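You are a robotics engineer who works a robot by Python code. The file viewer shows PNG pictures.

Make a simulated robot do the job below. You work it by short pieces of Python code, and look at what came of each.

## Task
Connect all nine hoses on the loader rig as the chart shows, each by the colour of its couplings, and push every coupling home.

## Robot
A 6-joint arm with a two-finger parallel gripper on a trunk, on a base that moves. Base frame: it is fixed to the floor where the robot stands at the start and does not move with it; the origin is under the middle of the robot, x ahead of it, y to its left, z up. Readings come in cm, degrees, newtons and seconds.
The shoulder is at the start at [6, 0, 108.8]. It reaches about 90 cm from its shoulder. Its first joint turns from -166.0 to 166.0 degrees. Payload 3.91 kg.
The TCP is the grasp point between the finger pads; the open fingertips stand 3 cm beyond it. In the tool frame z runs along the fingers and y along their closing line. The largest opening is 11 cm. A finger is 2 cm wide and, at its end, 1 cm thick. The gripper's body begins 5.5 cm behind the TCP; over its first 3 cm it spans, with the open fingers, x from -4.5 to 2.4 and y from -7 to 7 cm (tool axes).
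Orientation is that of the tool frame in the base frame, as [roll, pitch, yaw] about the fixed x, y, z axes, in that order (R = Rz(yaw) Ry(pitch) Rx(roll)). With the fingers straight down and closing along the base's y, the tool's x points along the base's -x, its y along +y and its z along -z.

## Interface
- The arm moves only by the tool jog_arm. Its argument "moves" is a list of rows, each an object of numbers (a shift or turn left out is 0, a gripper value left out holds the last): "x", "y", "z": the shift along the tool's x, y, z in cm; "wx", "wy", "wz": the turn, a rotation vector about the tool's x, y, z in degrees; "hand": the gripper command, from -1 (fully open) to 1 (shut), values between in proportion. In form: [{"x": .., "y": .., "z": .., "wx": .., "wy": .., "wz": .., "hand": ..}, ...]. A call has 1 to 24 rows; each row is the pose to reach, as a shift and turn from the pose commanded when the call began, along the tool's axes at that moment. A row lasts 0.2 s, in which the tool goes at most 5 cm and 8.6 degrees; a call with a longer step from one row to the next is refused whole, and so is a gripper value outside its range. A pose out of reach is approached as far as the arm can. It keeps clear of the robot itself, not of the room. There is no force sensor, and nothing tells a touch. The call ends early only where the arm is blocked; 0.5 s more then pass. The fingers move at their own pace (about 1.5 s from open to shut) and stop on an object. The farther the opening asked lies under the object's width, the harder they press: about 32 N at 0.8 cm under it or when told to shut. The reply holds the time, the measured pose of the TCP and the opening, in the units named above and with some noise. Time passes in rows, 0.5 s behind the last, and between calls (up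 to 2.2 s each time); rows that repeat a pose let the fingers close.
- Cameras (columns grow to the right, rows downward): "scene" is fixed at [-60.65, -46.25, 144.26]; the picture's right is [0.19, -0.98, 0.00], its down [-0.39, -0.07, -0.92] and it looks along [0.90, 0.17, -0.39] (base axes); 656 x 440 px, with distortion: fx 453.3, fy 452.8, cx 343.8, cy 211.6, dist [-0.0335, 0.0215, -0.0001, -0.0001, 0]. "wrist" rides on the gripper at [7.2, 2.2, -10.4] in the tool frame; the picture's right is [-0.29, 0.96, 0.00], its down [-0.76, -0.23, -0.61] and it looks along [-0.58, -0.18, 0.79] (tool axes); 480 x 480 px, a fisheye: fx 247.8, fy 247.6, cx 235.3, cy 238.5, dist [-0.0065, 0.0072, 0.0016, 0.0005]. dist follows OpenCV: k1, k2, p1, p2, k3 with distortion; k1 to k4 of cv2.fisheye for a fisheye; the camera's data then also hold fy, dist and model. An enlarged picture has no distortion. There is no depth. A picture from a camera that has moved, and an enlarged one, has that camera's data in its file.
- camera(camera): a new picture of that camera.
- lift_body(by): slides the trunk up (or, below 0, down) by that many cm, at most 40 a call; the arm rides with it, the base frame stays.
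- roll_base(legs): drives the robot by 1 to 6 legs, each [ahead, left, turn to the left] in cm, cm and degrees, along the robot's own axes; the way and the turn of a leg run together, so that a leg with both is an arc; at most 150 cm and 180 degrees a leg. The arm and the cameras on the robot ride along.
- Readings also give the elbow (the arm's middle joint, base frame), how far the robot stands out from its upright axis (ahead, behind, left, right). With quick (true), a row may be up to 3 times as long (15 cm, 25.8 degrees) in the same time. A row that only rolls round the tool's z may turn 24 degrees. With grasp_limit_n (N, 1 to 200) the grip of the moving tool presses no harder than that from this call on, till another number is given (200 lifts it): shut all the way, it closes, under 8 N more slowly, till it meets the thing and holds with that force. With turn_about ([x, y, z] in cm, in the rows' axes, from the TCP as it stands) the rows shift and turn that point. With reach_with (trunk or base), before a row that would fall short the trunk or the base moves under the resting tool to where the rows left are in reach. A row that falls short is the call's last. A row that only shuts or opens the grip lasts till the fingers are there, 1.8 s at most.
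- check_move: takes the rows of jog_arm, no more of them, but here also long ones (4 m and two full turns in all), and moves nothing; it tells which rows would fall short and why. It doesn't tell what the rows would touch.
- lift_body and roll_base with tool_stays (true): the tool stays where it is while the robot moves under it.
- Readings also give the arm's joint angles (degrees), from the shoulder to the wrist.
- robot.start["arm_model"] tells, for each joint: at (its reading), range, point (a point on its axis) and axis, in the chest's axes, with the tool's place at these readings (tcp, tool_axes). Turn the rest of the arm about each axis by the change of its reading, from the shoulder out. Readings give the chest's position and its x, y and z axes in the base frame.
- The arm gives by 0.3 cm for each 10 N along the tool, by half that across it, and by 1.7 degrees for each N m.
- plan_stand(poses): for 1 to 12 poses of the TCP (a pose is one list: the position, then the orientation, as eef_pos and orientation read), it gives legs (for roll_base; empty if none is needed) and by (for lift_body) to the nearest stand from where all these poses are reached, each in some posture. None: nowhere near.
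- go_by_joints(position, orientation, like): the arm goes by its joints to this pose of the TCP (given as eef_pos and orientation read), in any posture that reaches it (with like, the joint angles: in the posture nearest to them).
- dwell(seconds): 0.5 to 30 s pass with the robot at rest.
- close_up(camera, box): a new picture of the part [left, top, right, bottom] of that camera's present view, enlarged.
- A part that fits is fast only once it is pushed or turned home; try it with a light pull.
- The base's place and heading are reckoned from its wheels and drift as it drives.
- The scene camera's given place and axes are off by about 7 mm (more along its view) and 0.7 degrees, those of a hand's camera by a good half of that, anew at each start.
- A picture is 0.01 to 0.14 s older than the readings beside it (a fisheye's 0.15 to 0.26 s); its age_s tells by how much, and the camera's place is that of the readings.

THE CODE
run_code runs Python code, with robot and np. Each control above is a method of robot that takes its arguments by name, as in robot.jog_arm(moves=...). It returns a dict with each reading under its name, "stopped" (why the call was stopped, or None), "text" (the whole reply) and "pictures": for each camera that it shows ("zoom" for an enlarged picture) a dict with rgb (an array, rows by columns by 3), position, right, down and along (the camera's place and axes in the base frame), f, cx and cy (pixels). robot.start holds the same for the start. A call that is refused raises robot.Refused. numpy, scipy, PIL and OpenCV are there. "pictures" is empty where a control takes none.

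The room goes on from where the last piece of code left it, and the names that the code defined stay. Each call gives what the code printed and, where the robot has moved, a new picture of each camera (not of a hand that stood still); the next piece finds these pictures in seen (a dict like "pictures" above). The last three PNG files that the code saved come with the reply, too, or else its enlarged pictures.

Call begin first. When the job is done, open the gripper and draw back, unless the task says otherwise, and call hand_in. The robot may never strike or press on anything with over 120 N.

Request:
begin()

```text
The code runs in /workdir/runs/start0.
time_s: 0.0
eef_pos: [22.45, 24.93, 123.23]
orientation: [-180.0, 0.1, -179.9]
finger_gap: 11.01
joint angles: [-56.3, -1.4, 0.0, 88.7, 0.0, 92.7, 56.3]
elbow: [4.02, -3.53, 145.0]
trunk travel left (down, up): [-52.8, 6.2]
robot x, y, heading: [0.22, 0.02, 0.3]
stands out: [29.6, 29.6, 31.9, 29.6]
chest position: [-0.01, 0.05, 108.88]
chest axes: [[1.0, 0.0, 0.0001], [0.0, 1.0, -0.0008], [-0.0001, 0.0008, 1.0]]
at 0 s; pictures: scene, wrist
```

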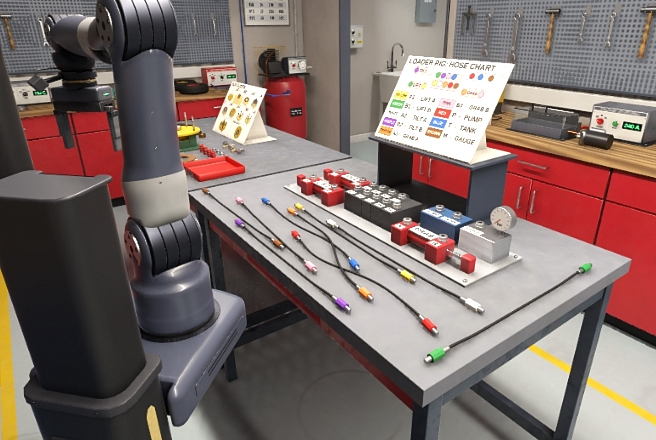

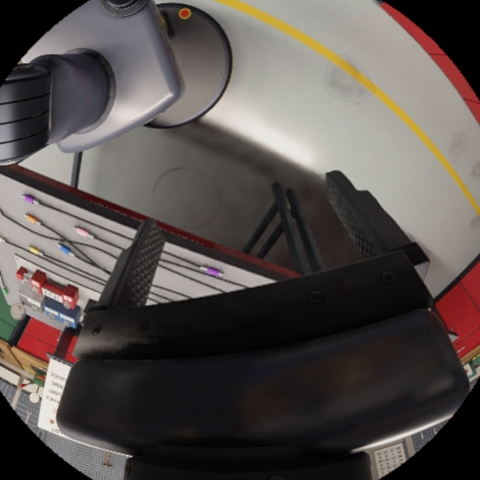

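```python
import json
print({k:(v if k!='pictures' else list(v.keys())) for k,v in robot.start.items()})
for k,p in robot.start['pictures'].items():
    print(k,{a:b for a,b in p.items() if a!='rgb'})
r=robot.close_up(camera='scene',box=[370,45,520,165])
r=robot.close_up(camera='scene',box=[280,150,530,300])
r=robot.close_up(camera='scene',box=[180,160,420,330])
```

```text
{'stopped': None, 'text': 'time_s: 0.0\neef_pos: [22.45, 24.93, 123.23]\norientation: [-180.0, 0.1, -179.9]\nfinger_gap: 11.01\njoint angles: [-56.3, -1.4, 0.0, 88.7, 0.0, 92.7, 56.3]\nelbow: [4.02, -3.53, 145.0]\ntrunk travel left (down, up): [-52.8, 6.2]\nrobot x, y, heading: [0.22, 0.02, 0.3]\nstands out: [29.6, 29.6, 31.9, 29.6]\nchest position: [-0.01, 0.05, 108.88]\nchest axes: [[1.0, 0.0, 0.0001], [0.0, 1.0, -0.0008], [-0.0001, 0.0008, 1.0]]', 'time_s': 0.0, 'eef_pos': [22.45, 24.93, 123.23], 'orientation': [-180.0, 0.1, -179.9], 'finger_gap': 11.01, 'joint angles': [-56.3, -1.4, 0.0, 88.7, 0.0, 92.7, 56.3], 'elbow': [4.02, -3.53, 145.0], 'trunk travel left (down, up)': [-52.8, 6.2], 'robot x, y, heading': [0.22, 0.02, 0.3], 'stands out': [29.6, 29.6, 31.9, 29.6], 'chest position': [-0.01, 0.05, 108.88], 'chest axes': [[1.0, 0.0, 0.0001], [0.0, 1.0, -0.0008], [-0.0001, 0.0008, 1.0]], 'pictures': ['scene', 'wrist'], 'arm_model': {'at': [-56.31, -1.45, 0.0, 88.74, -0.02, 92.68, 56.25], 'range': [[-164.0, 164.0], [-84.0, 118.0], [0.0, 0.0], [2.0, 152.0], [-164.0, 164.0], [-115.0, 115.0], [-172.0, 172.0]], 'point': [[6.01, -0.07, -16.55], [6.01, -0.08, 0.02], [5.86, -0.32, 10.93], [3.84, -3.37, 36.33], [9.87, 5.69, 33.84], [22.53, 24.68, 34.93], [22.53, 24.68, 27.93]], 'axis': [[-0.0001, 0.0008, -1.0], [-0.8321, 0.5546, 0.0005], [0.0, 0.0, 0.0], [-0.8321, 0.5546, 0.0005], [0.554, 0.8311, 0.0478],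 [-0.8321, 0.5546, 0.0001], [0.0005, 0.0009, -1.0]], 'slides': [False, False, False, False, False, False, False], 'tcp': [22.54, 24.69, 14.43], 'tool_axes': [[-1.0, -0.0011, -0.0005], [-0.0011, 1.0, 0.0009], [0.0005, 0.0009, -1.0]]}}
scene {'position': array([-60.65, -46.25, 144.26]), 'right': array([ 0.1858, -0.9826,  0.    ]), 'down': array([-0.385 , -0.0728, -0.9201]), 'along': array([ 0.904 ,  0.171 , -0.3918]), 'f': 453.3, 'cx': 343.8, 'cy': 211.6, 'fy': 452.8, 'dist': array([-0.0335,  0.0215, -0.0001, -0.0001,  0.    ]), 'model': 'radial', 'age_s': 0.049}
wrist {'position': array([ 15.33,  26.95, 133.6 ]), 'right': array([2.893e-01, 9.572e-01, 9.000e-04]), 'down': array([ 0.7593, -0.2301,  0.6087]), 'along': array([ 0.5828, -0.1754, -0.7935]), 'f': 247.8, 'cx': 235.3, 'cy': 238.5, 'fy': 247.6, 'dist': array([-0.0065,  0.0072,  0.0016,  0.0005]), 'model': 'fisheye', 'age_s': 0.253}
at 0 s; pictures: 002_zoom.png, 003_zoom.png, 004_zoom.png
```

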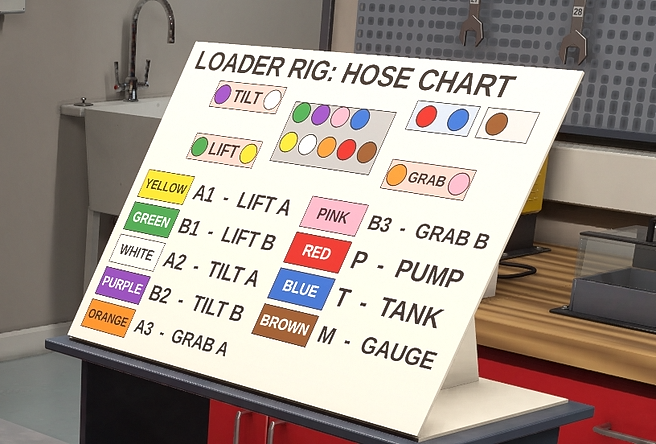

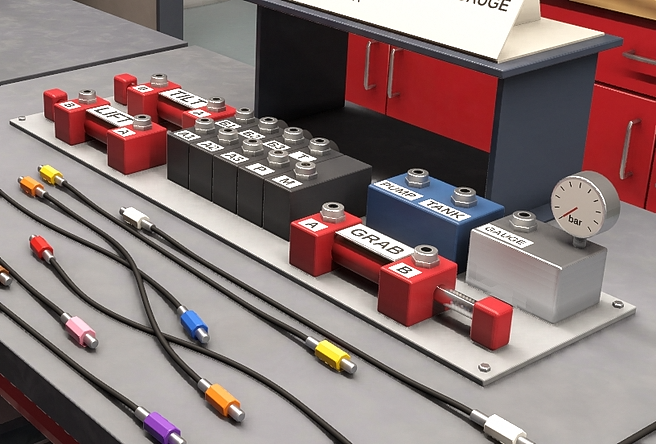

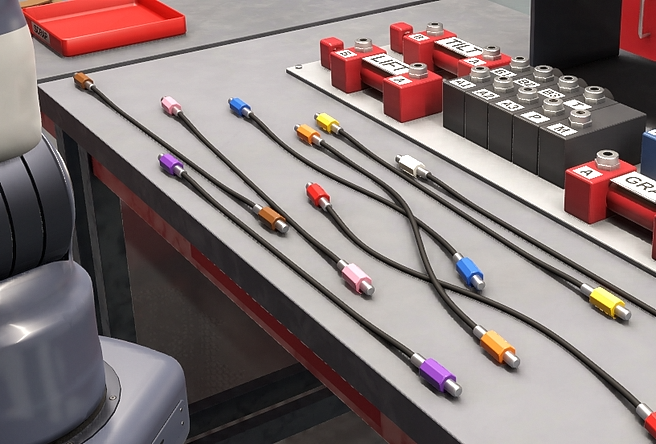

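```python
r=robot.close_up(camera='scene',box=[320,255,430,330])
r=robot.close_up(camera='scene',box=[335,165,445,240])
r=robot.close_up(camera='scene',box=[400,190,530,280])
```

```text
at 0 s; pictures: 005_zoom.png, 006_zoom.png, 007_zoom.png
```

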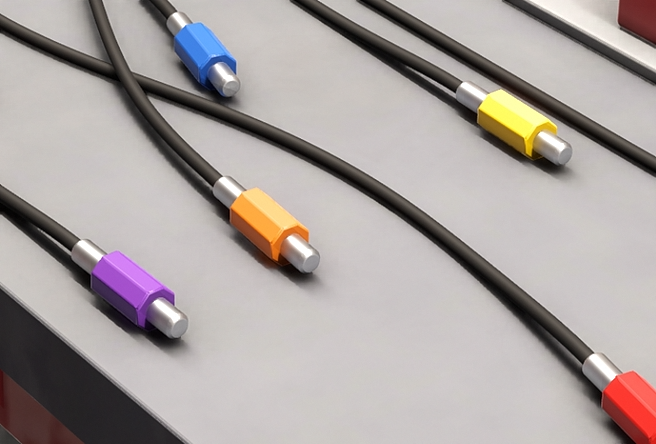

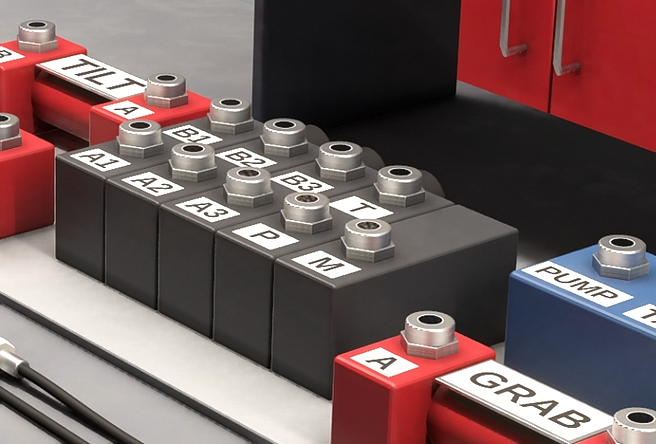

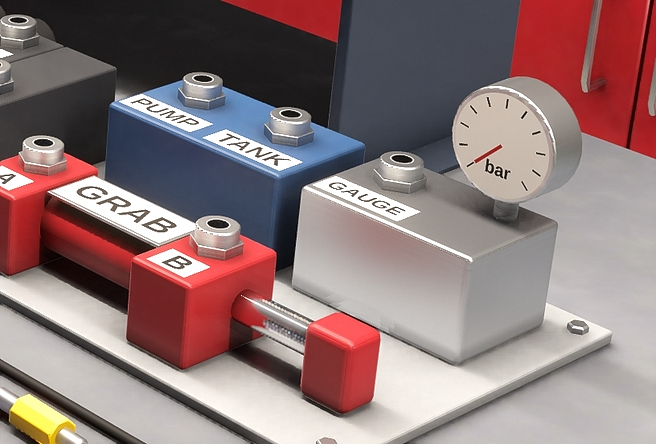

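```python
import numpy as np, cv2
from scipy.spatial.transform import Rotation as Rot
from PIL import Image
np.set_printoptions(precision=2,suppress=True,linewidth=160)
def camR(p): return np.array([p['right'],p['down'],p['along']],float).T
def ray(p,uv):
    uv=np.array(uv,float).reshape(-1,1,2)
    K=np.array([[p['f'],0,p['cx']],[0,p.get('fy',p['f']),p['cy']],[0,0,1.]])
    m=p.get('model')
    if m=='fisheye':
        x=(uv[:,0,0]-K[0,2])/K[0,0]; y=(uv[:,0,1]-K[1,2])/K[1,1]
        rd=np.hypot(x,y); th=rd.copy(); k=p['dist']
        for _ in range(20):
            th=rd/(1+k[0]*th**2+k[1]*th**4+k[2]*th**6+k[3]*th**8)
        s=np.sin(th)/np.maximum(rd,1e-9)
        d=np.stack([x*s,y*s,np.cos(th)],1)
    else:
        dist=np.array(p['dist'],float) if m=='radial' else np.zeros(5)
        n=cv2.undistortPoints(uv,K,dist)[:,0]
        d=np.c_[n,np.ones(len(n))]
    d=d@camR(p).T
    d/=np.linalg.norm(d,axis=1)[:,None]
    return d if len(d)>1 else d[0]
def proj(p,X):
    X=np.array(X,float).reshape(-1,3)
    c=(X-np.array(p['position']))@camR(p)
    m=p.get('model')
    if m=='fisheye':
        r=np.hypot(c[:,0],c[:,1]); th=np.arctan2(r,c[:,2]); k=p['dist']
        rd=th*(1+k[0]*th**2+k[1]*th**4+k[2]*th**6+k[3]*th**8)
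        x=c[:,0]/np.maximum(r,1e-9)*rd; y=c[:,1]/np.maximum(r,1e-9)*rd
    else:
        x=c[:,0]/c[:,2]; y=c[:,1]/c[:,2]
        if m=='radial':
            k=p['dist']; r2=x*x+y*y; f=1+k[0]*r2+k[1]*r2*r2+k[4]*r2**3
            x,y=x*f+2*k[2]*x*y+k[3]*(r2+2*x*x), y*f+k[2]*(r2+2*y*y)+2*k[3]*x*y
    o=np.stack([x*p['f']+p['cx'],y*p.get('fy',p['f'])+p['cy']],1)
    return o if len(o)>1 else o[0]
def onz(p,uv,z):
    d=ray(p,uv); o=np.array(p['position'],float)
    if d.ndim==1: return o+d*(z-o[2])/d[2]
    return o+d*((z-o[2])/d[:,2])[:,None]
def tri(obs):
    A=np.zeros((3,3));b=np.zeros(3)
    for p,uv in obs:
        d=ray(p,uv);M=np.eye(3)-np.outer(d,d);A+=M;b+=M@np.array(p['position'])
    X=np.linalg.solve(A,b)
    return X,[float(np.linalg.norm(np.cross(X-np.array(p['position']),ray(p,uv)))) for p,uv in obs]
S0=robot.start['pictures']['scene'];W0=robot.start['pictures']['wrist']
for n,a,b in [('purple R',(342,304),(30,200)),('purple L',(240,223),(214,271)),('pinkR',(311,266),(83,232)),('orR',(364,292),(32,219)),('blueR',(354,264),(66,250)),('yelR',(406,275),(36,252))]:
    print(n,tri([(S0,a),(W0,b)]))
for uv in [(423,393),(631,260),(188,192),(352,158),(283,187),(466,289),(522,258)]:
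    print(uv,onz(S0,uv,76))
print({k:v for k,v in r['pictures']['zoom'].items() if k!='rgb'})
```

```text
purple R (array([ 20.22, -30.9 ,  88.02]), [0.5818246212128847, 0.5818246212128705])
purple L (array([57.91,  8.36, 86.91]), [0.43785948387106577, 0.43785948387106843])
pinkR (array([ 34.94, -20.1 ,  87.85]), [0.46146644263508413, 0.4614664426350937])
orR (array([ 25.19, -34.87,  88.27]), [0.47362394506165717, 0.47362394506165834])
blueR (array([ 38.15, -30.48,  87.9 ]), [0.6108150192841153, 0.6108150192841171])
yelR (array([ 34.99, -43.71,  88.16]), [0.7284892664075262, 0.7284892664075244])
(423, 393) [  9.31 -49.03  76.  ]
(631, 260) [  75.72 -111.01   76.  ]
(188, 192) [105.54  53.3   76.  ]
(352, 158) [169.34  -7.19  76.  ]
(283, 187) [119.09  15.03  76.  ]
(466, 289) [ 49.67 -59.57  76.  ]
(522, 258) [ 70.9  -77.78  76.  ]
{'position': array([-60.65, -46.25, 144.26]), 'right': array([ 0.19, -0.98,  0.  ]), 'down': array([-0.39, -0.07, -0.92]), 'along': array([ 0.9 ,  0.17, -0.39]), 'f': 2220.4, 'cx': -268.7, 'cy': 106.3, 'age_s': 0.049}
at 0 s; pictures: none, as the robot has not moved
```

```python
for n,uv,z in [('tbl near-right',(423,393),87),('far-right',(631,260),87),('near-left',(188,192),87),('far-left',(352,158),87),('plate NL',(283,187),87.5),('plate NR',(466,289),87.5),('plate FR',(522,258),87.5),
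   ('stand L bottom',(377,185),87),('stand R bottom',(470,221),87),('stand R back',(502,204),87),('green1',(434,356),88),('green2',(586,268),88),('whiteR',(473,305),88),('whiteL',(332,224),88),('redR',(428,324),88),('redL',(296,235),88),('brownL',(206,191),88),('brownR',(278,243),88),('pinkL',(241,200),88),('blueL',(267,201),88),('orL',(292,210),88),('yelL',(299,206),88)]:
    print(n,onz(S0,uv,z))
```

```text
tbl near-right [ -1.97 -48.58  87.  ]
far-right [  53.74 -100.57   87.  ]
near-left [78.76 37.26 87.  ]
far-left [132.28 -13.49  87.  ]
plate NL [88.81  4.71 87.5 ]
plate NR [ 31.08 -57.33  87.5 ]
plate FR [ 48.74 -72.47  87.5 ]
stand L bottom [ 98.76 -28.74  87.  ]
stand R bottom [ 71.42 -60.85  87.  ]
stand R back [ 87.8  -72.43  87.  ]
green1 [  6.37 -50.24  88.  ]
green2 [ 45.32 -87.01  88.  ]
whiteR [ 24.12 -58.35  88.  ]
whiteL [ 59.24 -20.    88.  ]
redR [ 15.71 -48.99  88.  ]
redL [ 50.05 -11.56  88.  ]
brownL [78.45 29.96 88.  ]
brownR [44.33 -8.14 88.  ]
pinkL [72.54 14.27 88.  ]
blueL [73.3   5.31 88.  ]
orL [67.37 -5.19 88.  ]
yelL [71.03 -6.46 88.  ]
at 0 s; pictures: none, as the robot has not moved
```

```python
import time, os
print(os.getcwd(), [m for m in dir(robot) if not m.startswith('_')])
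r=robot.close_up(camera='scene',box=[20,20,170,160])
r=robot.close_up(camera='wrist',box=[60,130,460,400])
```

```text
/workdir/runs/start0 ['Refused', 'start']
at 0 s; pictures: 008_zoom.png, 009_zoom.png
```

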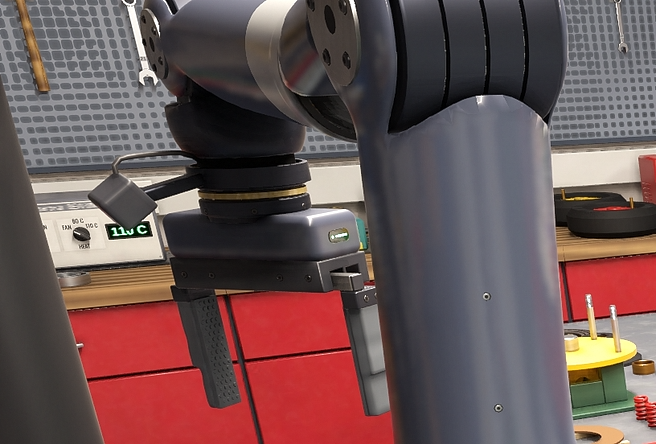

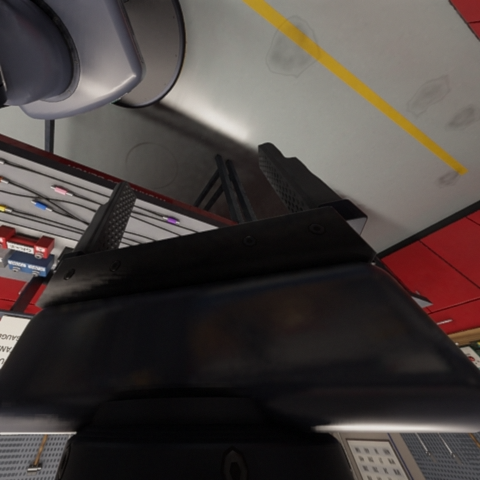

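```python
AM=robot.start['arm_model']
def Rof(o): return Rot.from_euler('xyz',o,degrees=True).as_matrix()
def eul(R): return Rot.from_matrix(R).as_euler('xyz',degrees=True)
def rv(v): return Rot.from_rotvec(np.radians(v)).as_matrix()
ST={'r':robot.start}
def upd(r):
    ST['r']=r; return r
def meas():
    r=ST['r']; return np.array(r['eef_pos'],float),Rof(r['orientation'])
def show(r=None):
    r=r or ST['r']
    print('t',r['time_s'],'pos',r['eef_pos'],'ori',r['orientation'],'gap',r['finger_gap'],'q',r['joint angles'],'stopped',r['stopped'])
r=upd(robot.roll_base(legs=[[0,0,-43.3],[0,20,0]]))
print(r['text'])
```

```text
time_s: 3.8
eef_pos: [46.35, 17.04, 123.27]
orientation: [-179.9, 0.0, 137.5]
finger_gap: 11.01
joint angles: [-56.3, -1.4, 0.0, 88.8, -0.1, 92.7, 56.3]
elbow: [13.2, 8.81, 145.28]
trunk travel left (down, up): [-52.8, 6.2]
robot x, y, heading: [13.31, 13.82, -42.7]
stands out: [29.6, 29.6, 31.9, 29.6]
chest position: [12.95, 13.93, 108.82]
chest axes: [[0.7352, -0.6779, 0.0], [0.6779, 0.7352, -0.0009], [0.0006, 0.0007, 1.0]]
at 4 s; pictures: scene, wrist
```

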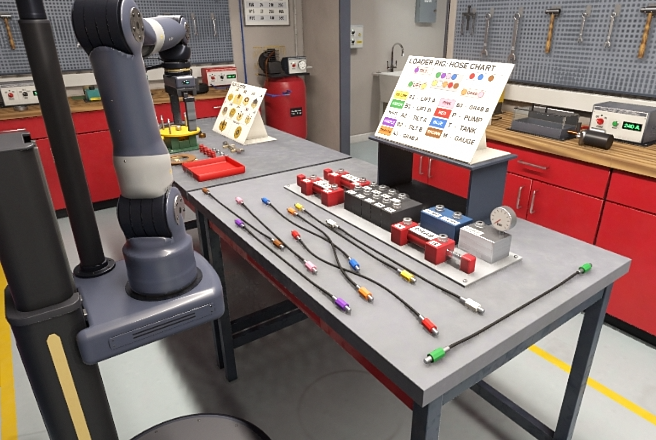

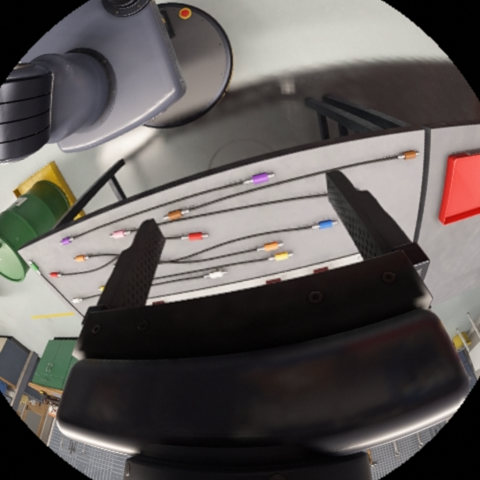

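```python
from scipy.optimize import least_squares
TA=-43.2
RT=rv([0,0,TA])   # table frame -> base frame
def toT(p): return np.array(p,float)@RT
def toB(p): return np.array(p,float)@RT.T
def measT():
    p,R=meas(); return toT(p),RT.T@R
def camT(p):
    q=dict(p)
    for k in ['position','right','down','along']: q[k]=toT(p[k])
    return q
IDX=[0,1,3,4,5,6]
AX=np.array(AM['axis'],float)[IDX]; AX/=np.linalg.norm(AX,axis=1)[:,None]
PT=np.array(AM['point'],float)[IDX]; Q0=np.array(AM['at'],float)[IDX]; QR=np.array(AM['range'],float)[IDX]
TCP0=np.array(AM['tcp'],float); TR0=Rot.from_matrix(np.array(AM['tool_axes'],float).T).as_matrix()
def fk(q,full=False):
    R=np.eye(3);t=np.zeros(3);pts=[]
    for i in range(6):
        pts.append(R@PT[i]+t)
        Ri=rv(AX[i]*(q[i]-Q0[i])); ti=PT[i]-Ri@PT[i]
        t=R@ti+t; R=R@Ri
    if full: return R@TCP0+t,R@TR0,pts
    return R@TCP0+t,R@TR0
def chest():
    r=ST['r']; return toT(r['chest position']),RT.T@np.array(r['chest axes'],float).T
def qnow(): return np.array(ST['r']['joint angles'],float)[IDX]
def ik(p,R,q0=None,ch=None):
    c,Rc=ch or chest(); pc=Rc.T@(np.array(p)-c); Rr=Rc.T@R
    q0=qnow() if q0 is None else np.array(q0,float)
    def f(q):
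        a,B=fk(q); return np.r_[a-pc,Rot.from_matrix(B@Rr.T).as_rotvec()*30]
    s=least_squares(f,np.clip(q0,QR[:,0]+1e-3,QR[:,1]-1e-3),bounds=(QR[:,0],QR[:,1]))
    return s.x,float(np.linalg.norm(s.fun))
def interp(p0,R0,p1,R1,dp=4.0,da=7.5,piv=None):
    piv=np.zeros(3) if piv is None else np.array(piv,float)
    w=Rot.from_matrix(R0.T@R1).as_rotvec(); ang=np.degrees(np.linalg.norm(w))
    c0=p0+R0@piv;c1=p1+R1@piv
    n=int(max(1,np.ceil((np.linalg.norm(c1-c0)+np.radians(ang)*np.linalg.norm(piv))/dp),np.ceil(ang/da)))
    out=[]
    for i in range(1,n+1):
        s=i/n; R=R0@Rot.from_rotvec(w*s).as_matrix(); out.append((c0+(c1-c0)*s-R@piv,R))
    return out
def simpath(path,q0=None,verbose=False):
    q=qnow() if q0 is None else q0; worst=0;jump=0;qs=[]
    for p,R in path:
        qn,e=ik(p,R,q); worst=max(worst,e); jump=max(jump,np.abs(qn-q).max()); q=qn; qs.append(q)
        if verbose: print(p,q,round(e,2))
    return worst,jump,np.array(qs)
CMD={}
def sync():
    CMD['p'],CMD['R']=measT()
def runpath(path,hand=None,**kw):
    i=0
    while i<len(path):
        seg=path[i:i+24]; p0,R0=CMD['p'],CMD['R']; rows=[]
        for p,R in seg:
            d=R0.T@(p-p0); w=np.degrees(Rot.from_matrix(R0.T@R).as_rotvec())
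            row=dict(x=float(d[0]),y=float(d[1]),z=float(d[2]),wx=float(w[0]),wy=float(w[1]),wz=float(w[2]))
            if hand is not None: row['hand']=float(hand)
            rows.append(row)
        r=upd(robot.jog_arm(moves=rows,**kw))
        CMD['p'],CMD['R']=seg[-1]
        if r['stopped']:
            print('STOPPED',r['stopped']); sync(); return r
        i+=24
    return r
def err():
    p,R=measT(); return p-CMD['p'],np.degrees(Rot.from_matrix(R@CMD['R'].T).as_rotvec())
def mkpath(wps,dp=4.0,da=7.5,piv=None):
    p0,R0=CMD['p'],CMD['R'];path=[]
    for p,R in wps:
        p=np.array(p,float); R=R0 if R is None else R
        path+=interp(p0,R0,p,R,dp,da,piv); p0,R0=p,R
    return path
def move(wps,dp=4.0,da=7.5,hand=None,piv=None,check=True,**kw):
    path=mkpath(wps,dp,da,piv)
    if check:
        w,j,qs=simpath(path)
        if w>0.3 or j>35:
            print('path bad',w,j); print(qs); raise RuntimeError('path')
    return runpath(path,hand,**kw)
def st():
    p,R=measT(); e=err(); r=ST['r']
    print('T pos',p,'err',e[0],e[1],'gap',r['finger_gap'],'q',qnow(),'chest',chest()[0],'t',r['time_s'])
def Rtool(yaw,tilt):
    # tool points along heading yaw, tilted from straight down by tilt; camera on the lower (near) side
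    h=np.array([np.cos(np.radians(yaw)),np.sin(np.radians(yaw)),0]);Z=np.array([0,0,1.]);t=np.radians(tilt)
    z=h*np.sin(t)-Z*np.cos(t); x=-h*np.cos(t)-Z*np.sin(t)
    return np.array([x,np.cross(z,x),z]).T
P=[];O=[]
for i in range(8):
    r=upd(robot.dwell(seconds=0.5)); P.append(r['eef_pos']);O.append(r['orientation'])
print(np.array(P));print(np.array(O))
sync(); st()
c,Rc=chest(); a,B=fk(qnow()); print(c+Rc@a)
for i in range(3):
    rr=robot.camera(camera='wrist'); print(rr.keys()); w=rr['pictures']['wrist']; print(w['position'],w['along']*100,w['right']*100)
```

```text
[[ 46.34  17.02 123.27]
 [ 46.33  17.02 123.27]
 [ 46.33  17.02 123.27]
 [ 46.33  17.02 123.27]
 [ 46.33  17.02 123.27]
 [ 46.33  17.02 123.27]
 [ 46.33  17.02 123.27]
 [ 46.33  17.02 123.27]]
[[-179.9    0.   137.5]
 [-179.9    0.   137.5]
 [-179.9    0.   137.5]
 [-179.9    0.   137.5]
 [-179.9    0.   137.5]
 [-179.9    0.   137.5]
 [-179.9    0.   137.5]
 [-179.9    0.   137.5]]
T pos [ 22.12  44.12 123.27] err [0. 0. 0.] [0. 0. 0.] gap 11.01 q [-56.3  -1.4  88.8  -0.1  92.7  56.2] chest [ -0.1   19.   108.82] t 7.9
[ 22.23  43.87 123.17]
dict_keys(['stopped', 'text', 'taken', 'pictures'])
[ 42.66  23.42 133.57] [ 30.74 -52.47 -79.38] [86.16 50.75 -0.18]
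dict_keys(['stopped', 'text', 'taken', 'pictures'])
[ 42.66  23.42 133.57] [ 30.74 -52.47 -79.38] [86.16 50.75 -0.18]
dict_keys(['stopped', 'text', 'taken', 'pictures'])
[ 42.66  23.42 133.57] [ 30.74 -52.47 -79.38] [86.16 50.75 -0.18]
at 8 s; pictures: scene, wrist
```

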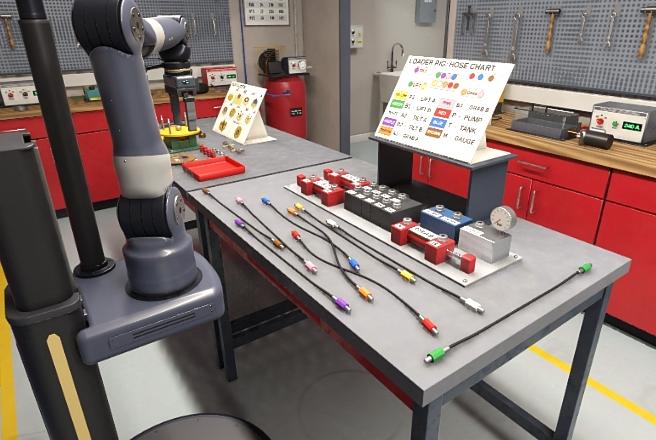

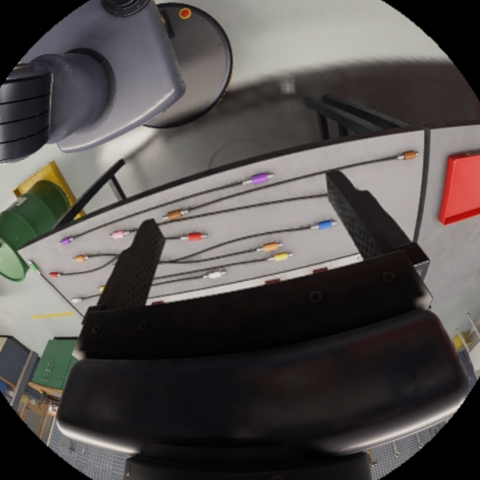

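```python
def snap(cam='wrist'):
    return camT(robot.camera(camera=cam)['pictures'][cam])
def zoom(box,cam='wrist'):
    return camT(robot.close_up(camera=cam,box=[float(b) for b in box])['pictures']['zoom'])
move([((62,22,120),Rtool(0,20))]); st()
upd(robot.dwell(seconds=0.5))
w=snap()
z1=zoom([90,10,370,230])
```

```text
T pos [ 62.09  21.83 120.01] err [ 0.09 -0.17  0.01] [0.09 0.4  0.13] gap 11.01 q [-2.6 30.1 59.1 -1.  71.2  3.2] chest [ -0.07  18.99 108.72] t 11.3
at 12 s; pictures: scene, wrist, 027_zoom.png
```

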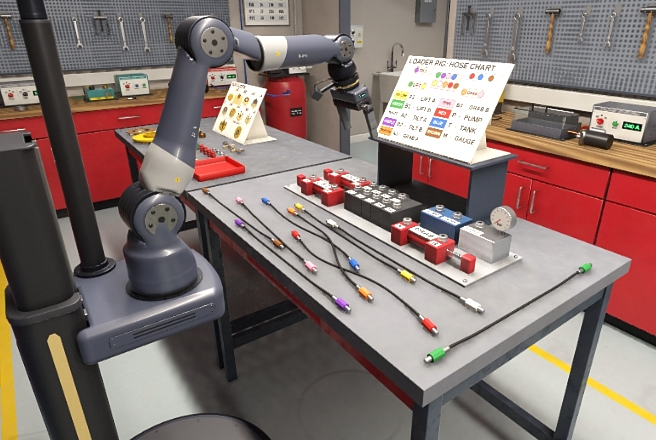

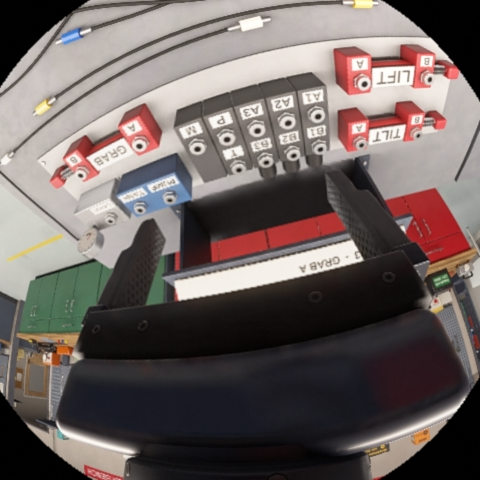

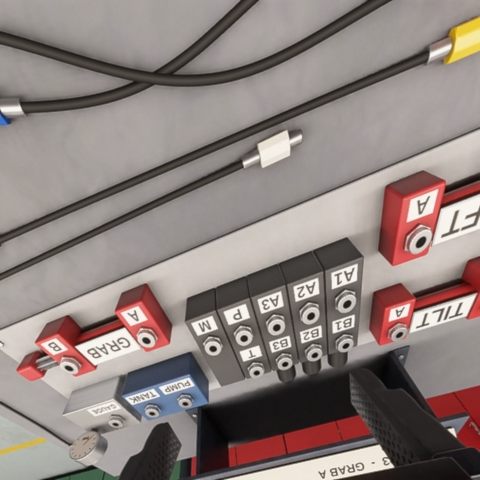

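```python
wp={'A1':(317,114),'A2':(286,120),'A3':(256,128),'P':(227,138),'M':(198,147),'B1':(319,147),'B2':(292,153),'B3':(265,159),'T':(238,166),
 'LIFTA':(362,82),'LIFTB':(427,78),'TILTA':(361,142),'TILTB':(416,132),'GRABA':(140,145),'GRABB':(81,175),'PUMP':(168,197),'TANK':(138,208),'GAUGE':(110,219)}
def z2s(box,uv):
    # pixel in an earlier scene zoom -> ray via its camera
    pass
zs=zoom([335,165,445,240],'scene')
sp={'A1':(139,124),'A2':(192,149),'A3':(248,174),'P':(306,199),'M':(368,225),'B1':(230,102),'B2':(284,124),'B3':(341,147),'T':(400,172),'TILTA':(166,78),'TILTB':(37,24),'GRABA':(431,319),'PUMP':(621,242)}
for k in sp:
    print(k,tri([(w,wp[k]),(zs,sp[k])]))
PORT={k:onz(w,wp[k],95.5) for k in wp}
def zoomat(X,half=20,cam='wrist',full=None):
    full=full or snap(cam)
    uv=proj(full,X); H,W=full['rgb'].shape[:2]
    hw=half*W/H
    u=min(max(uv[0],hw),W-hw); v=min(max(uv[1],half),H-half)
    return zoom([u-hw,v-half,u+hw,v+half],cam)
z=zoomat(PORT['A2'],40,full=w); print({k:v for k,v in z.items() if k!='rgb'})
z=zoomat(PORT['A2'],20,full=w); print({k:v for k,v in z.items() if k!='rgb'})
z=zoomat(onz(w,(252,23),88),20,full=w)
```

```text
A1 (array([73.15, 34.82, 93.91]), [0.2564213962368712, 0.2564213962368418])
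A2 (array([72.9 , 29.7 , 94.05]), [0.16860844321626733, 0.16860844321626858])
A3 (array([72.89, 24.88, 94.13]), [0.08547262698156421, 0.0854726269815543])
P (array([72.99, 20.19, 94.27]), [0.06538157736328822, 0.06538157736325428])
M (array([72.89, 15.4 , 94.42]), [0.06024478062633785, 0.06024478062633354])
B1 (array([79.91, 34.87, 93.83]), [0.1021057897347655, 0.10210578973477781])
B2 (array([79.67, 29.84, 94.05]), [0.048747624768745716, 0.0487476247687472])
B3 (array([79.51, 25.  , 94.15]), [0.08693672703501783, 0.08693672703502167])
T (array([79.38, 20.2 , 94.23]), [0.0636961176228095, 0.06369611762281807])
TILTA (array([82.41, 44.21, 92.08]), [0.3477659607389846, 0.3477659607389762])
TILTB (array([82.29, 57.8 , 92.01]), [0.6063447533810379, 0.6063447533810469])
GRABA (array([69.08,  6.69, 93.48]), [0.14472181967780418, 0.14472181967781692])
PUMP (array([80.95,  5.99, 94.74]), [0.1295843542605108, 0.1295843542605125])
{'position': array([ 51.77,  24.12, 127.42]), 'right': array([0.27, 0.96, 0.1 ]), 'down': array([ 0.51, -0.23,  0.83]), 'along': array([ 0.82, -0.17, -0.55]), 'f': 1040.1, 'cx': -18.3, 'cy': 821.5, 'age_s': 0.247}
{'position': array([ 51.77,  24.12, 127.42]), 'right': array([0.27, 0.96, 0.1 ]), 'down': array([ 0.51, -0.23,  0.83]), 'along': array([ 0.82, -0.17, -0.55]), 'f': 1790.6, 'cx': -174.3, 'cy': 1198.9, 'age_s': 0.247}
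at 12 s; pictures: 030_zoom.png, 031_zoom.png, 032_zoom.png
```

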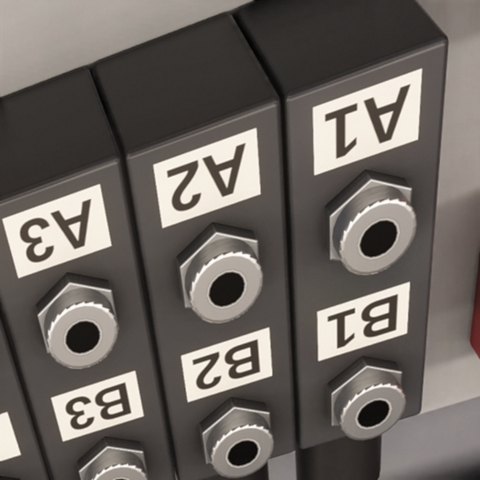

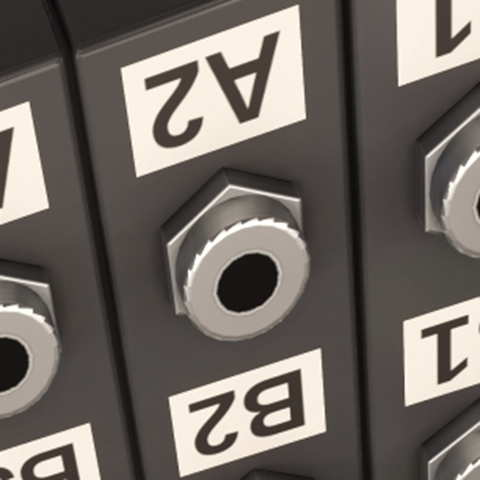

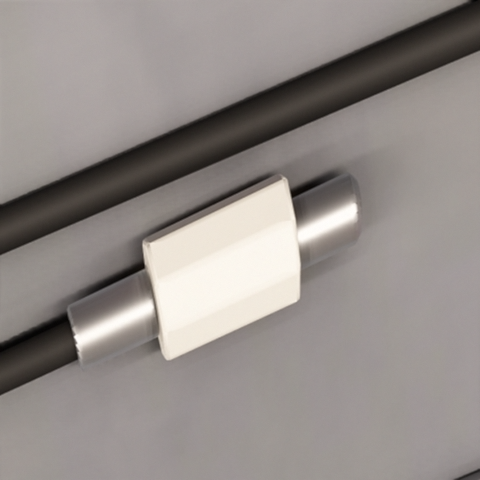

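```python
from skimage import measure as _m
```

```text
Traceback (most recent call last):
  File "code10", line 2, in <module>
    from skimage import measure as _m
ModuleNotFoundError: No module named 'skimage'
at 12 s; pictures: none, as the robot has not moved
```

```python
from scipy import ndimage as ndi
for k,zz in {'A1':94,'A2':94,'A3':94,'P':94,'M':94,'B1':94,'B2':94,'B3':94,'T':94,'LIFTA':92.5,'LIFTB':92.5,'TILTA':92.5,'TILTB':92.5,'GRABA':92.8,'GRABB':92.8,'PUMP':94.3,'TANK':94.3,'GAUGE':94}.items():
    PORT[k]=onz(w,wp[k],zz)
def fitcirc(P):
    A=np.c_[2*P,np.ones(len(P))];b=(P**2).sum(1);s=np.linalg.lstsq(A,b,rcond=None)[0]
    c=s[:2];r=np.sqrt(s[2]+c@c);return c,r,np.std(np.linalg.norm(P-c,axis=1))
def findhole(z,X,tol=1.8):
    g=z['rgb'].astype(np.float32).mean(2); g=cv2.GaussianBlur(g,(0,0),0.8)
    best=None
    for th in (35,50,65):
        lab,n=ndi.label(g<th)
        for i,sl in enumerate(ndi.find_objects(lab),1):
            m=lab[sl]==i
            if m.sum()<40 or m.sum()>40000: continue
            if sl[0].start==0 or sl[1].start==0 or sl[0].stop==g.shape[0] or sl[1].stop==g.shape[1]: continue
            cs,_=cv2.findContours((lab==i).astype(np.uint8),cv2.RETR_EXTERNAL,cv2.CHAIN_APPROX_NONE)
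            c=cs[0][:,0].astype(float)
            if len(c)<16: continue
            P=onz(z,c,X[2])[:,:2]; cc,r,s=fitcirc(P)
            if 0.45<r<0.8 and s<0.03 and np.linalg.norm(cc-X[:2])<tol:
                if best is None or s<best[2]: best=(cc,r,s)
    if best is None: return None
    return np.r_[best[0],X[2]],best[1],best[2]
OBS=[]
def survey(names,full=None,store=True,half=26):
    full=full or snap(); p,R=measT(); out={}
    for k in names:
        uv=proj(full,PORT[k])
        if np.hypot(uv[0]-235,uv[1]-238)>215 or uv[1]>300: continue
        try: z=zoomat(PORT[k],half,full=full)
        except robot.Refused as e: print(k,e); continue
        h=findhole(z,PORT[k])
        if h is None: continue
        out[k]=h
        d=h[0]-z['position']; d/=np.linalg.norm(d)
        if store: OBS.append(dict(k=k,pos=np.array(z['position']),R=camR(z),dc=camR(z).T@d,r=h[1],dist=np.linalg.norm(h[0]-z['position']),tp=p,tR=R))
    return out
t0=time.time()
o=survey(list(PORT))
for k in o: print(k,o[k][0],round(o[k][1],3),round(o[k][2],3))
print(time.time()-t0)
```

```text
A1 [73.39 35.05 94.  ] 0.564 0.01
A2 [73.45 30.05 94.  ] 0.57 0.008
A3 [73.52 25.05 94.  ] 0.564 0.008
P [73.57 20.05 94.  ] 0.558 0.008
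M [73.63 15.04 94.  ] 0.566 0.008
B1 [80.33 35.13 94.  ] 0.557 0.011
B2 [80.39 30.13 94.  ] 0.56 0.01
B3 [80.45 25.13 94.  ] 0.553 0.01
T [80.51 20.13 94.  ] 0.557 0.011
LIFTA [69.46 44.14 92.5 ] 0.559 0.011
TILTA [82.56 44.27 92.5 ] 0.552 0.014
TILTB [82.37 58.45 92.5 ] 0.523 0.022
GRABA [69.77  6.01 92.8 ] 0.554 0.008
GRABB [69.92 -8.11 92.8 ] 0.545 0.013
PUMP [82.58  5.53 94.3 ] 0.532 0.014
TANK [82.67 -1.58 94.3 ] 0.538 0.014
GAUGE [ 83.05 -10.2   94.  ] 0.532 0.017
22.728551387786865
at 12 s; pictures: 048_zoom.png, 049_zoom.png, 050_zoom.png
```

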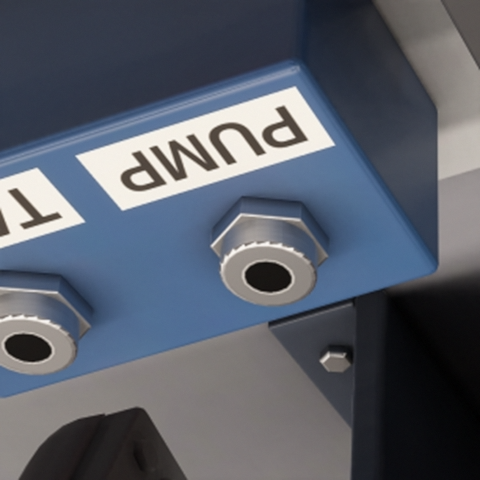

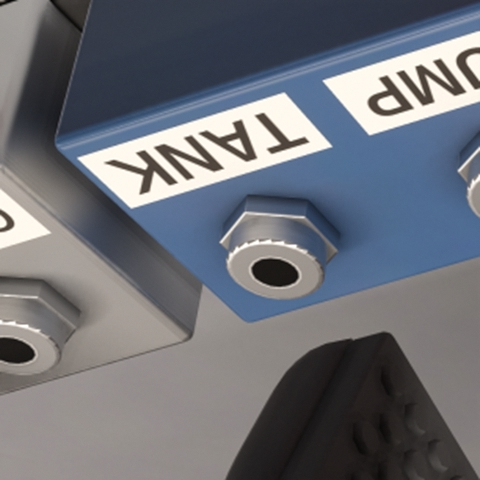

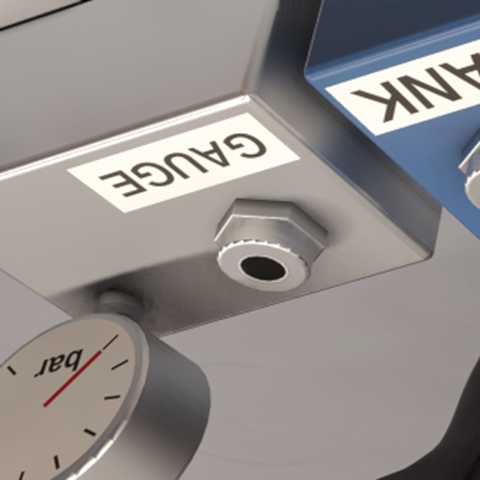

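```python
for k in o: PORT[k]=o[k][0]
poses=[((72,40,108),Rtool(0,20)),((72,28,106),Rtool(50,15)),((72,22,106),Rtool(-50,15))]
for p,R in poses:
    move([(p,R)]); upd(robot.dwell(seconds=0.7)); st()
    o=survey(list(PORT),half=30)
    print({k:tuple(np.round(o[k][0][:2]-PORT[k][:2],2)) for k in o})
```

```text
T pos [ 72.23  39.84 108.2 ] err [ 0.23 -0.16  0.2 ] [ 0.09 -0.   -0.17] gap 11.01 q [-18.7  57.5  33.   -6.8  70.5  20.6] chest [  0.1   19.06 108.79] t 14.6
{'LIFTA': (np.float64(-0.61), np.float64(-1.68)), 'TILTA': (np.float64(0.09), np.float64(-1.67)), 'TILTB': (np.float64(0.12), np.float64(-0.86))}
T pos [ 72.04  27.8  106.03] err [ 0.04 -0.2   0.03] [-0.12 -0.15  0.05] gap 11.01 q [ -3.8  58.   34.9  10.9  76.5 -47.3] chest [  0.12  19.01 108.79] t 17.2
{'A1': (np.float64(-0.68), np.float64(1.04)), 'A2': (np.float64(-0.66), np.float64(0.76)), 'A3': (np.float64(-0.65), np.float64(0.45)), 'P': (np.float64(-0.63), np.float64(0.13)), 'M': (np.float64(-0.61), np.float64(-0.2)), 'B1': (np.float64(-0.26), np.float64(1.06)), 'B2': (np.float64(-0.22), np.float64(0.77)), 'B3': (np.float64(-0.19), np.float64(0.46)), 'T': (np.float64(-0.17), np.float64(0.15)), 'TILTA': (np.float64(-0.25), np.float64(1.57))}
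T pos [ 72.16  21.52 105.83] err [ 0.16 -0.48 -0.17] [ 0.01  0.14 -0.13] gap 11.01 q [ -5.4  58.9  33.5 -12.6  79.5  57.5] chest [  0.11  19.02 108.79] t 21.2
{'A2': (np.float64(-0.92), np.float64(-0.86)), 'A3': (np.float64(-0.92), np.float64(-1.16)), 'P': (np.float64(-0.91), np.float64(-1.46)), 'B2': (np.float64(-0.49), np.float64(-0.84)), 'B3': (np.float64(-0.48), np.float64(-1.15)), 'T': (np.float64(-0.48), np.float64(-1.45))}
at 21 s; pictures: scene, wrist, 096_zoom.png, 097_zoom.png, 098_zoom.png
```

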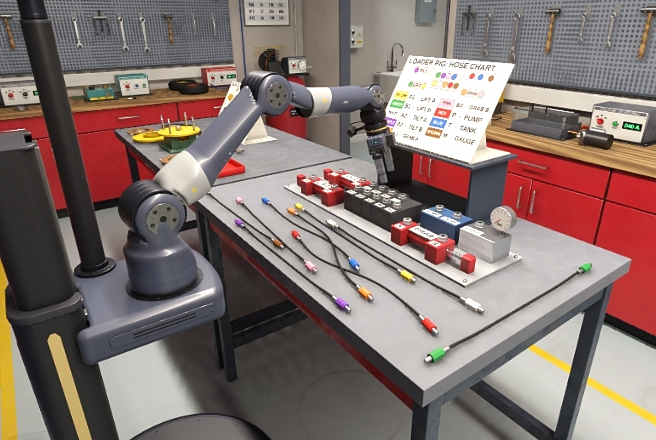

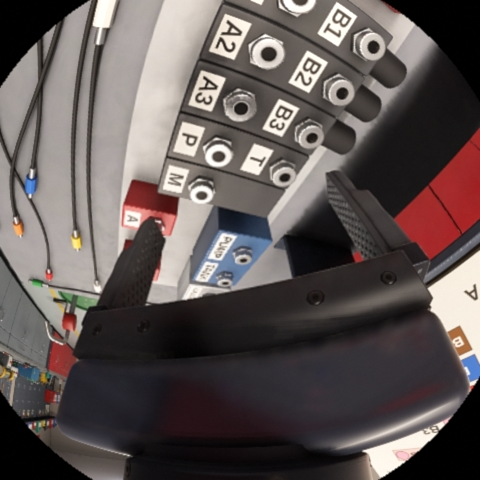

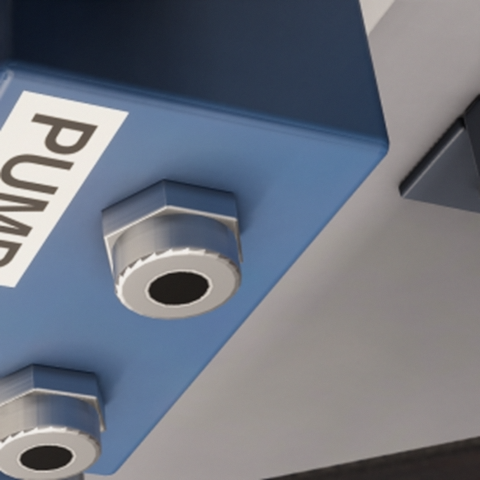

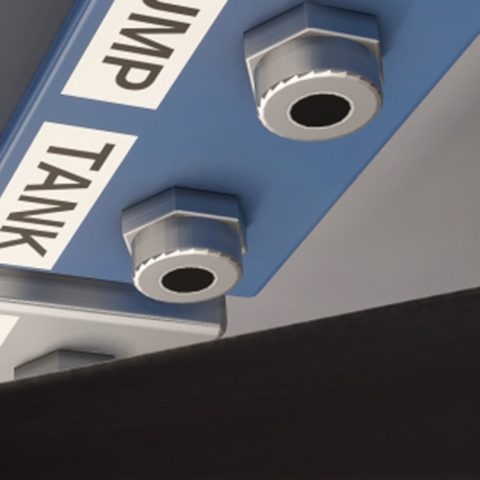

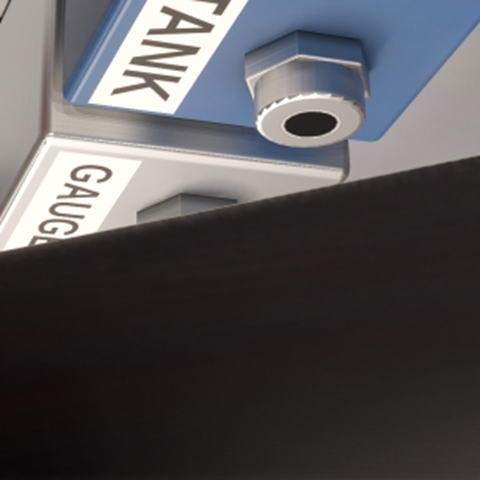

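```python
def triobs(k,cal=np.zeros(6)):
    A=np.zeros((3,3));b=np.zeros(3);L=[]
    for o in OBS:
        if o['k']!=k: continue
        pos=o['pos']+o['R']@cal[:3]; d=o['R']@rv(cal[3:])@o['dc']
        M=np.eye(3)-np.outer(d,d);A+=M;b+=M@pos;L.append((pos,d))
    if len(L)<2: return None
    X=np.linalg.solve(A,b)
    return X,[round(float(np.linalg.norm(np.cross(X-p,d))),3) for p,d in L]
for k in PORT:
    t=triobs(k); print(k,t)
```

```text
A1 (array([71.65, 34.22, 96.64]), [0.046, 0.047])
A2 (array([71.7 , 29.5 , 96.81]), [0.078, 0.118, 0.193])
A3 (array([71.76, 24.93, 96.81]), [0.071, 0.104, 0.173])
P (array([71.84, 20.35, 96.76]), [0.064, 0.093, 0.156])
M (array([72.16, 15.6 , 96.15]), [0.067, 0.068])
B1 (array([78.22, 34.4 , 96.43]), [0.08, 0.081])
B2 (array([78.03, 29.57, 96.83]), [0.068, 0.099, 0.167])
B3 (array([78.1 , 25.01, 96.84]), [0.064, 0.083, 0.146])
T (array([78.2 , 20.44, 96.78]), [0.058, 0.071, 0.128])
LIFTA (array([67.96, 42.42, 95.45]), [0.02, 0.021])
LIFTB None
TILTA (array([79.92, 42.56, 95.48]), [0.02, 0.049, 0.068])
TILTB (array([80.31, 56.03, 94.9 ]), [0.065, 0.067])
GRABA None
GRABB None
PUMP None
TANK None
GAUGE None
at 21 s; pictures: none, as the robot has not moved
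```

```python
zs0={'LIFTA':95.4,'LIFTB':95.4,'TILTA':95.4,'TILTB':95.4,'GRABA':95.4,'GRABB':95.4,'PUMP':97,'TANK':97,'GAUGE':97}
for k in PORT:
    zz=zs0.get(k,96.8)
    oo=[o for o in OBS if o['k']==k]
    if oo:
        o=oo[0]; d=o['R']@o['dc']; PORT[k]=o['pos']+d*(zz-o['pos'][2])/d[2]
    else: PORT[k]=onz(w,wp[k],zz)
def pr(o): print(' '.join('%s(%.2f,%.2f,r%.2f)'%(k,*(o[k][0][:2]-PORT[k][:2]),o[k][1]) for k in o))
pr(survey(['A1','A2','A3','P','M','B1','B2','B3','T','PUMP','TANK'],half=30))
poses=[((70,6,110),Rtool(0,20)),((70,0,112),Rtool(-60,10)),((68,5,112),Rtool(40,10)),((72,24,108),Rtool(0,45))]
for p,R in poses:
    move([(p,R)]); upd(robot.dwell(seconds=0.7)); st()
    pr(survey(list(PORT),half=30))
```

```text
A2(0.21,-0.19,r0.52) A3(0.20,-0.17,r0.52) P(0.21,-0.14,r0.51) M(0.21,-0.11,r0.51) B2(0.19,-0.18,r0.52) B3(0.18,-0.16,r0.52) T(0.18,-0.13,r0.52) PUMP(0.19,0.14,r0.50) TANK(0.17,0.25,r0.49)
T pos [ 70.03   5.64 110.04] err [ 0.03 -0.36  0.04] [-0.19 -0.1  -0.17] gap 11.01 q [ 13.7  48.4  46.6   4.8  65.4 -14.4] chest [  0.04  18.96 108.89] t 24.4
P(0.21,-0.14,r0.52) M(0.21,-0.14,r0.52) B3(0.21,-0.15,r0.49) T(0.21,-0.15,r0.51) GRABA(0.18,-0.04,r0.52) GRABB(0.21,-0.07,r0.51) PUMP(0.22,-0.25,r0.51) TANK(0.21,-0.24,r0.52) GAUGE(0.21,-0.21,r0.51)
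T pos [ 70.04  -0.26 111.64] err [ 0.04 -0.26 -0.36] [ 0.26  0.15 -0.2 ] gap 11.01 q [15.3 62.3 16.5 -6.9 94.3 44.5] chest [  0.06  18.95 108.89] t 27.3
GRABB(0.37,-1.68,r0.63) PUMP(0.53,-0.47,r0.51) TANK(0.52,-0.43,r0.51) GAUGE(0.50,-0.37,r0.51)
T pos [ 67.95   4.83 111.98] err [-0.05 -0.17 -0.02] [ 0.01  0.14 -0.38] gap 11.01 q [ 16.1  54.1  31.3   8.2  88.8 -55. ] chest [  0.05  18.95 108.89] t 31.3
M(0.04,-0.11,r0.51) B2(0.06,-0.15,r0.49) B3(0.07,-0.14,r0.49) T(0.07,-0.13,r0.50) LIFTA(0.03,0.04,r0.47) GRABA(-0.00,0.06,r0.51) GRABB(0.01,0.04,r0.51) PUMP(0.08,-0.29,r0.51) TANK(0.09,-0.29,r0.51) GAUGE(0.09,-0.29,r0.51)
T pos [ 72.14  23.89 108.04] err [ 0.14 -0.11  0.04] [ 0.07  0.1  -0.03] gap 11.01 q [-4.8 41.7 70.7 -9.7 23.2 12.9] chest [  0.04  19.01 108.89] t 34.0
A2(0.00,-0.05,r0.51) A3(0.00,-0.07,r0.52) P(-1.04,0.75,r0.48) M(-0.00,-0.08,r0.52) B1(0.01,-0.04,r0.51) B2(0.01,-0.05,r0.52) B3(0.01,-0.06,r0.52) T(-0.01,-0.07,r0.52) PUMP(-0.15,0.11,r0.47)
at 34 s; pictures: scene, wrist, 162_zoom.png, 163_zoom.png, 164_zoom.png
```

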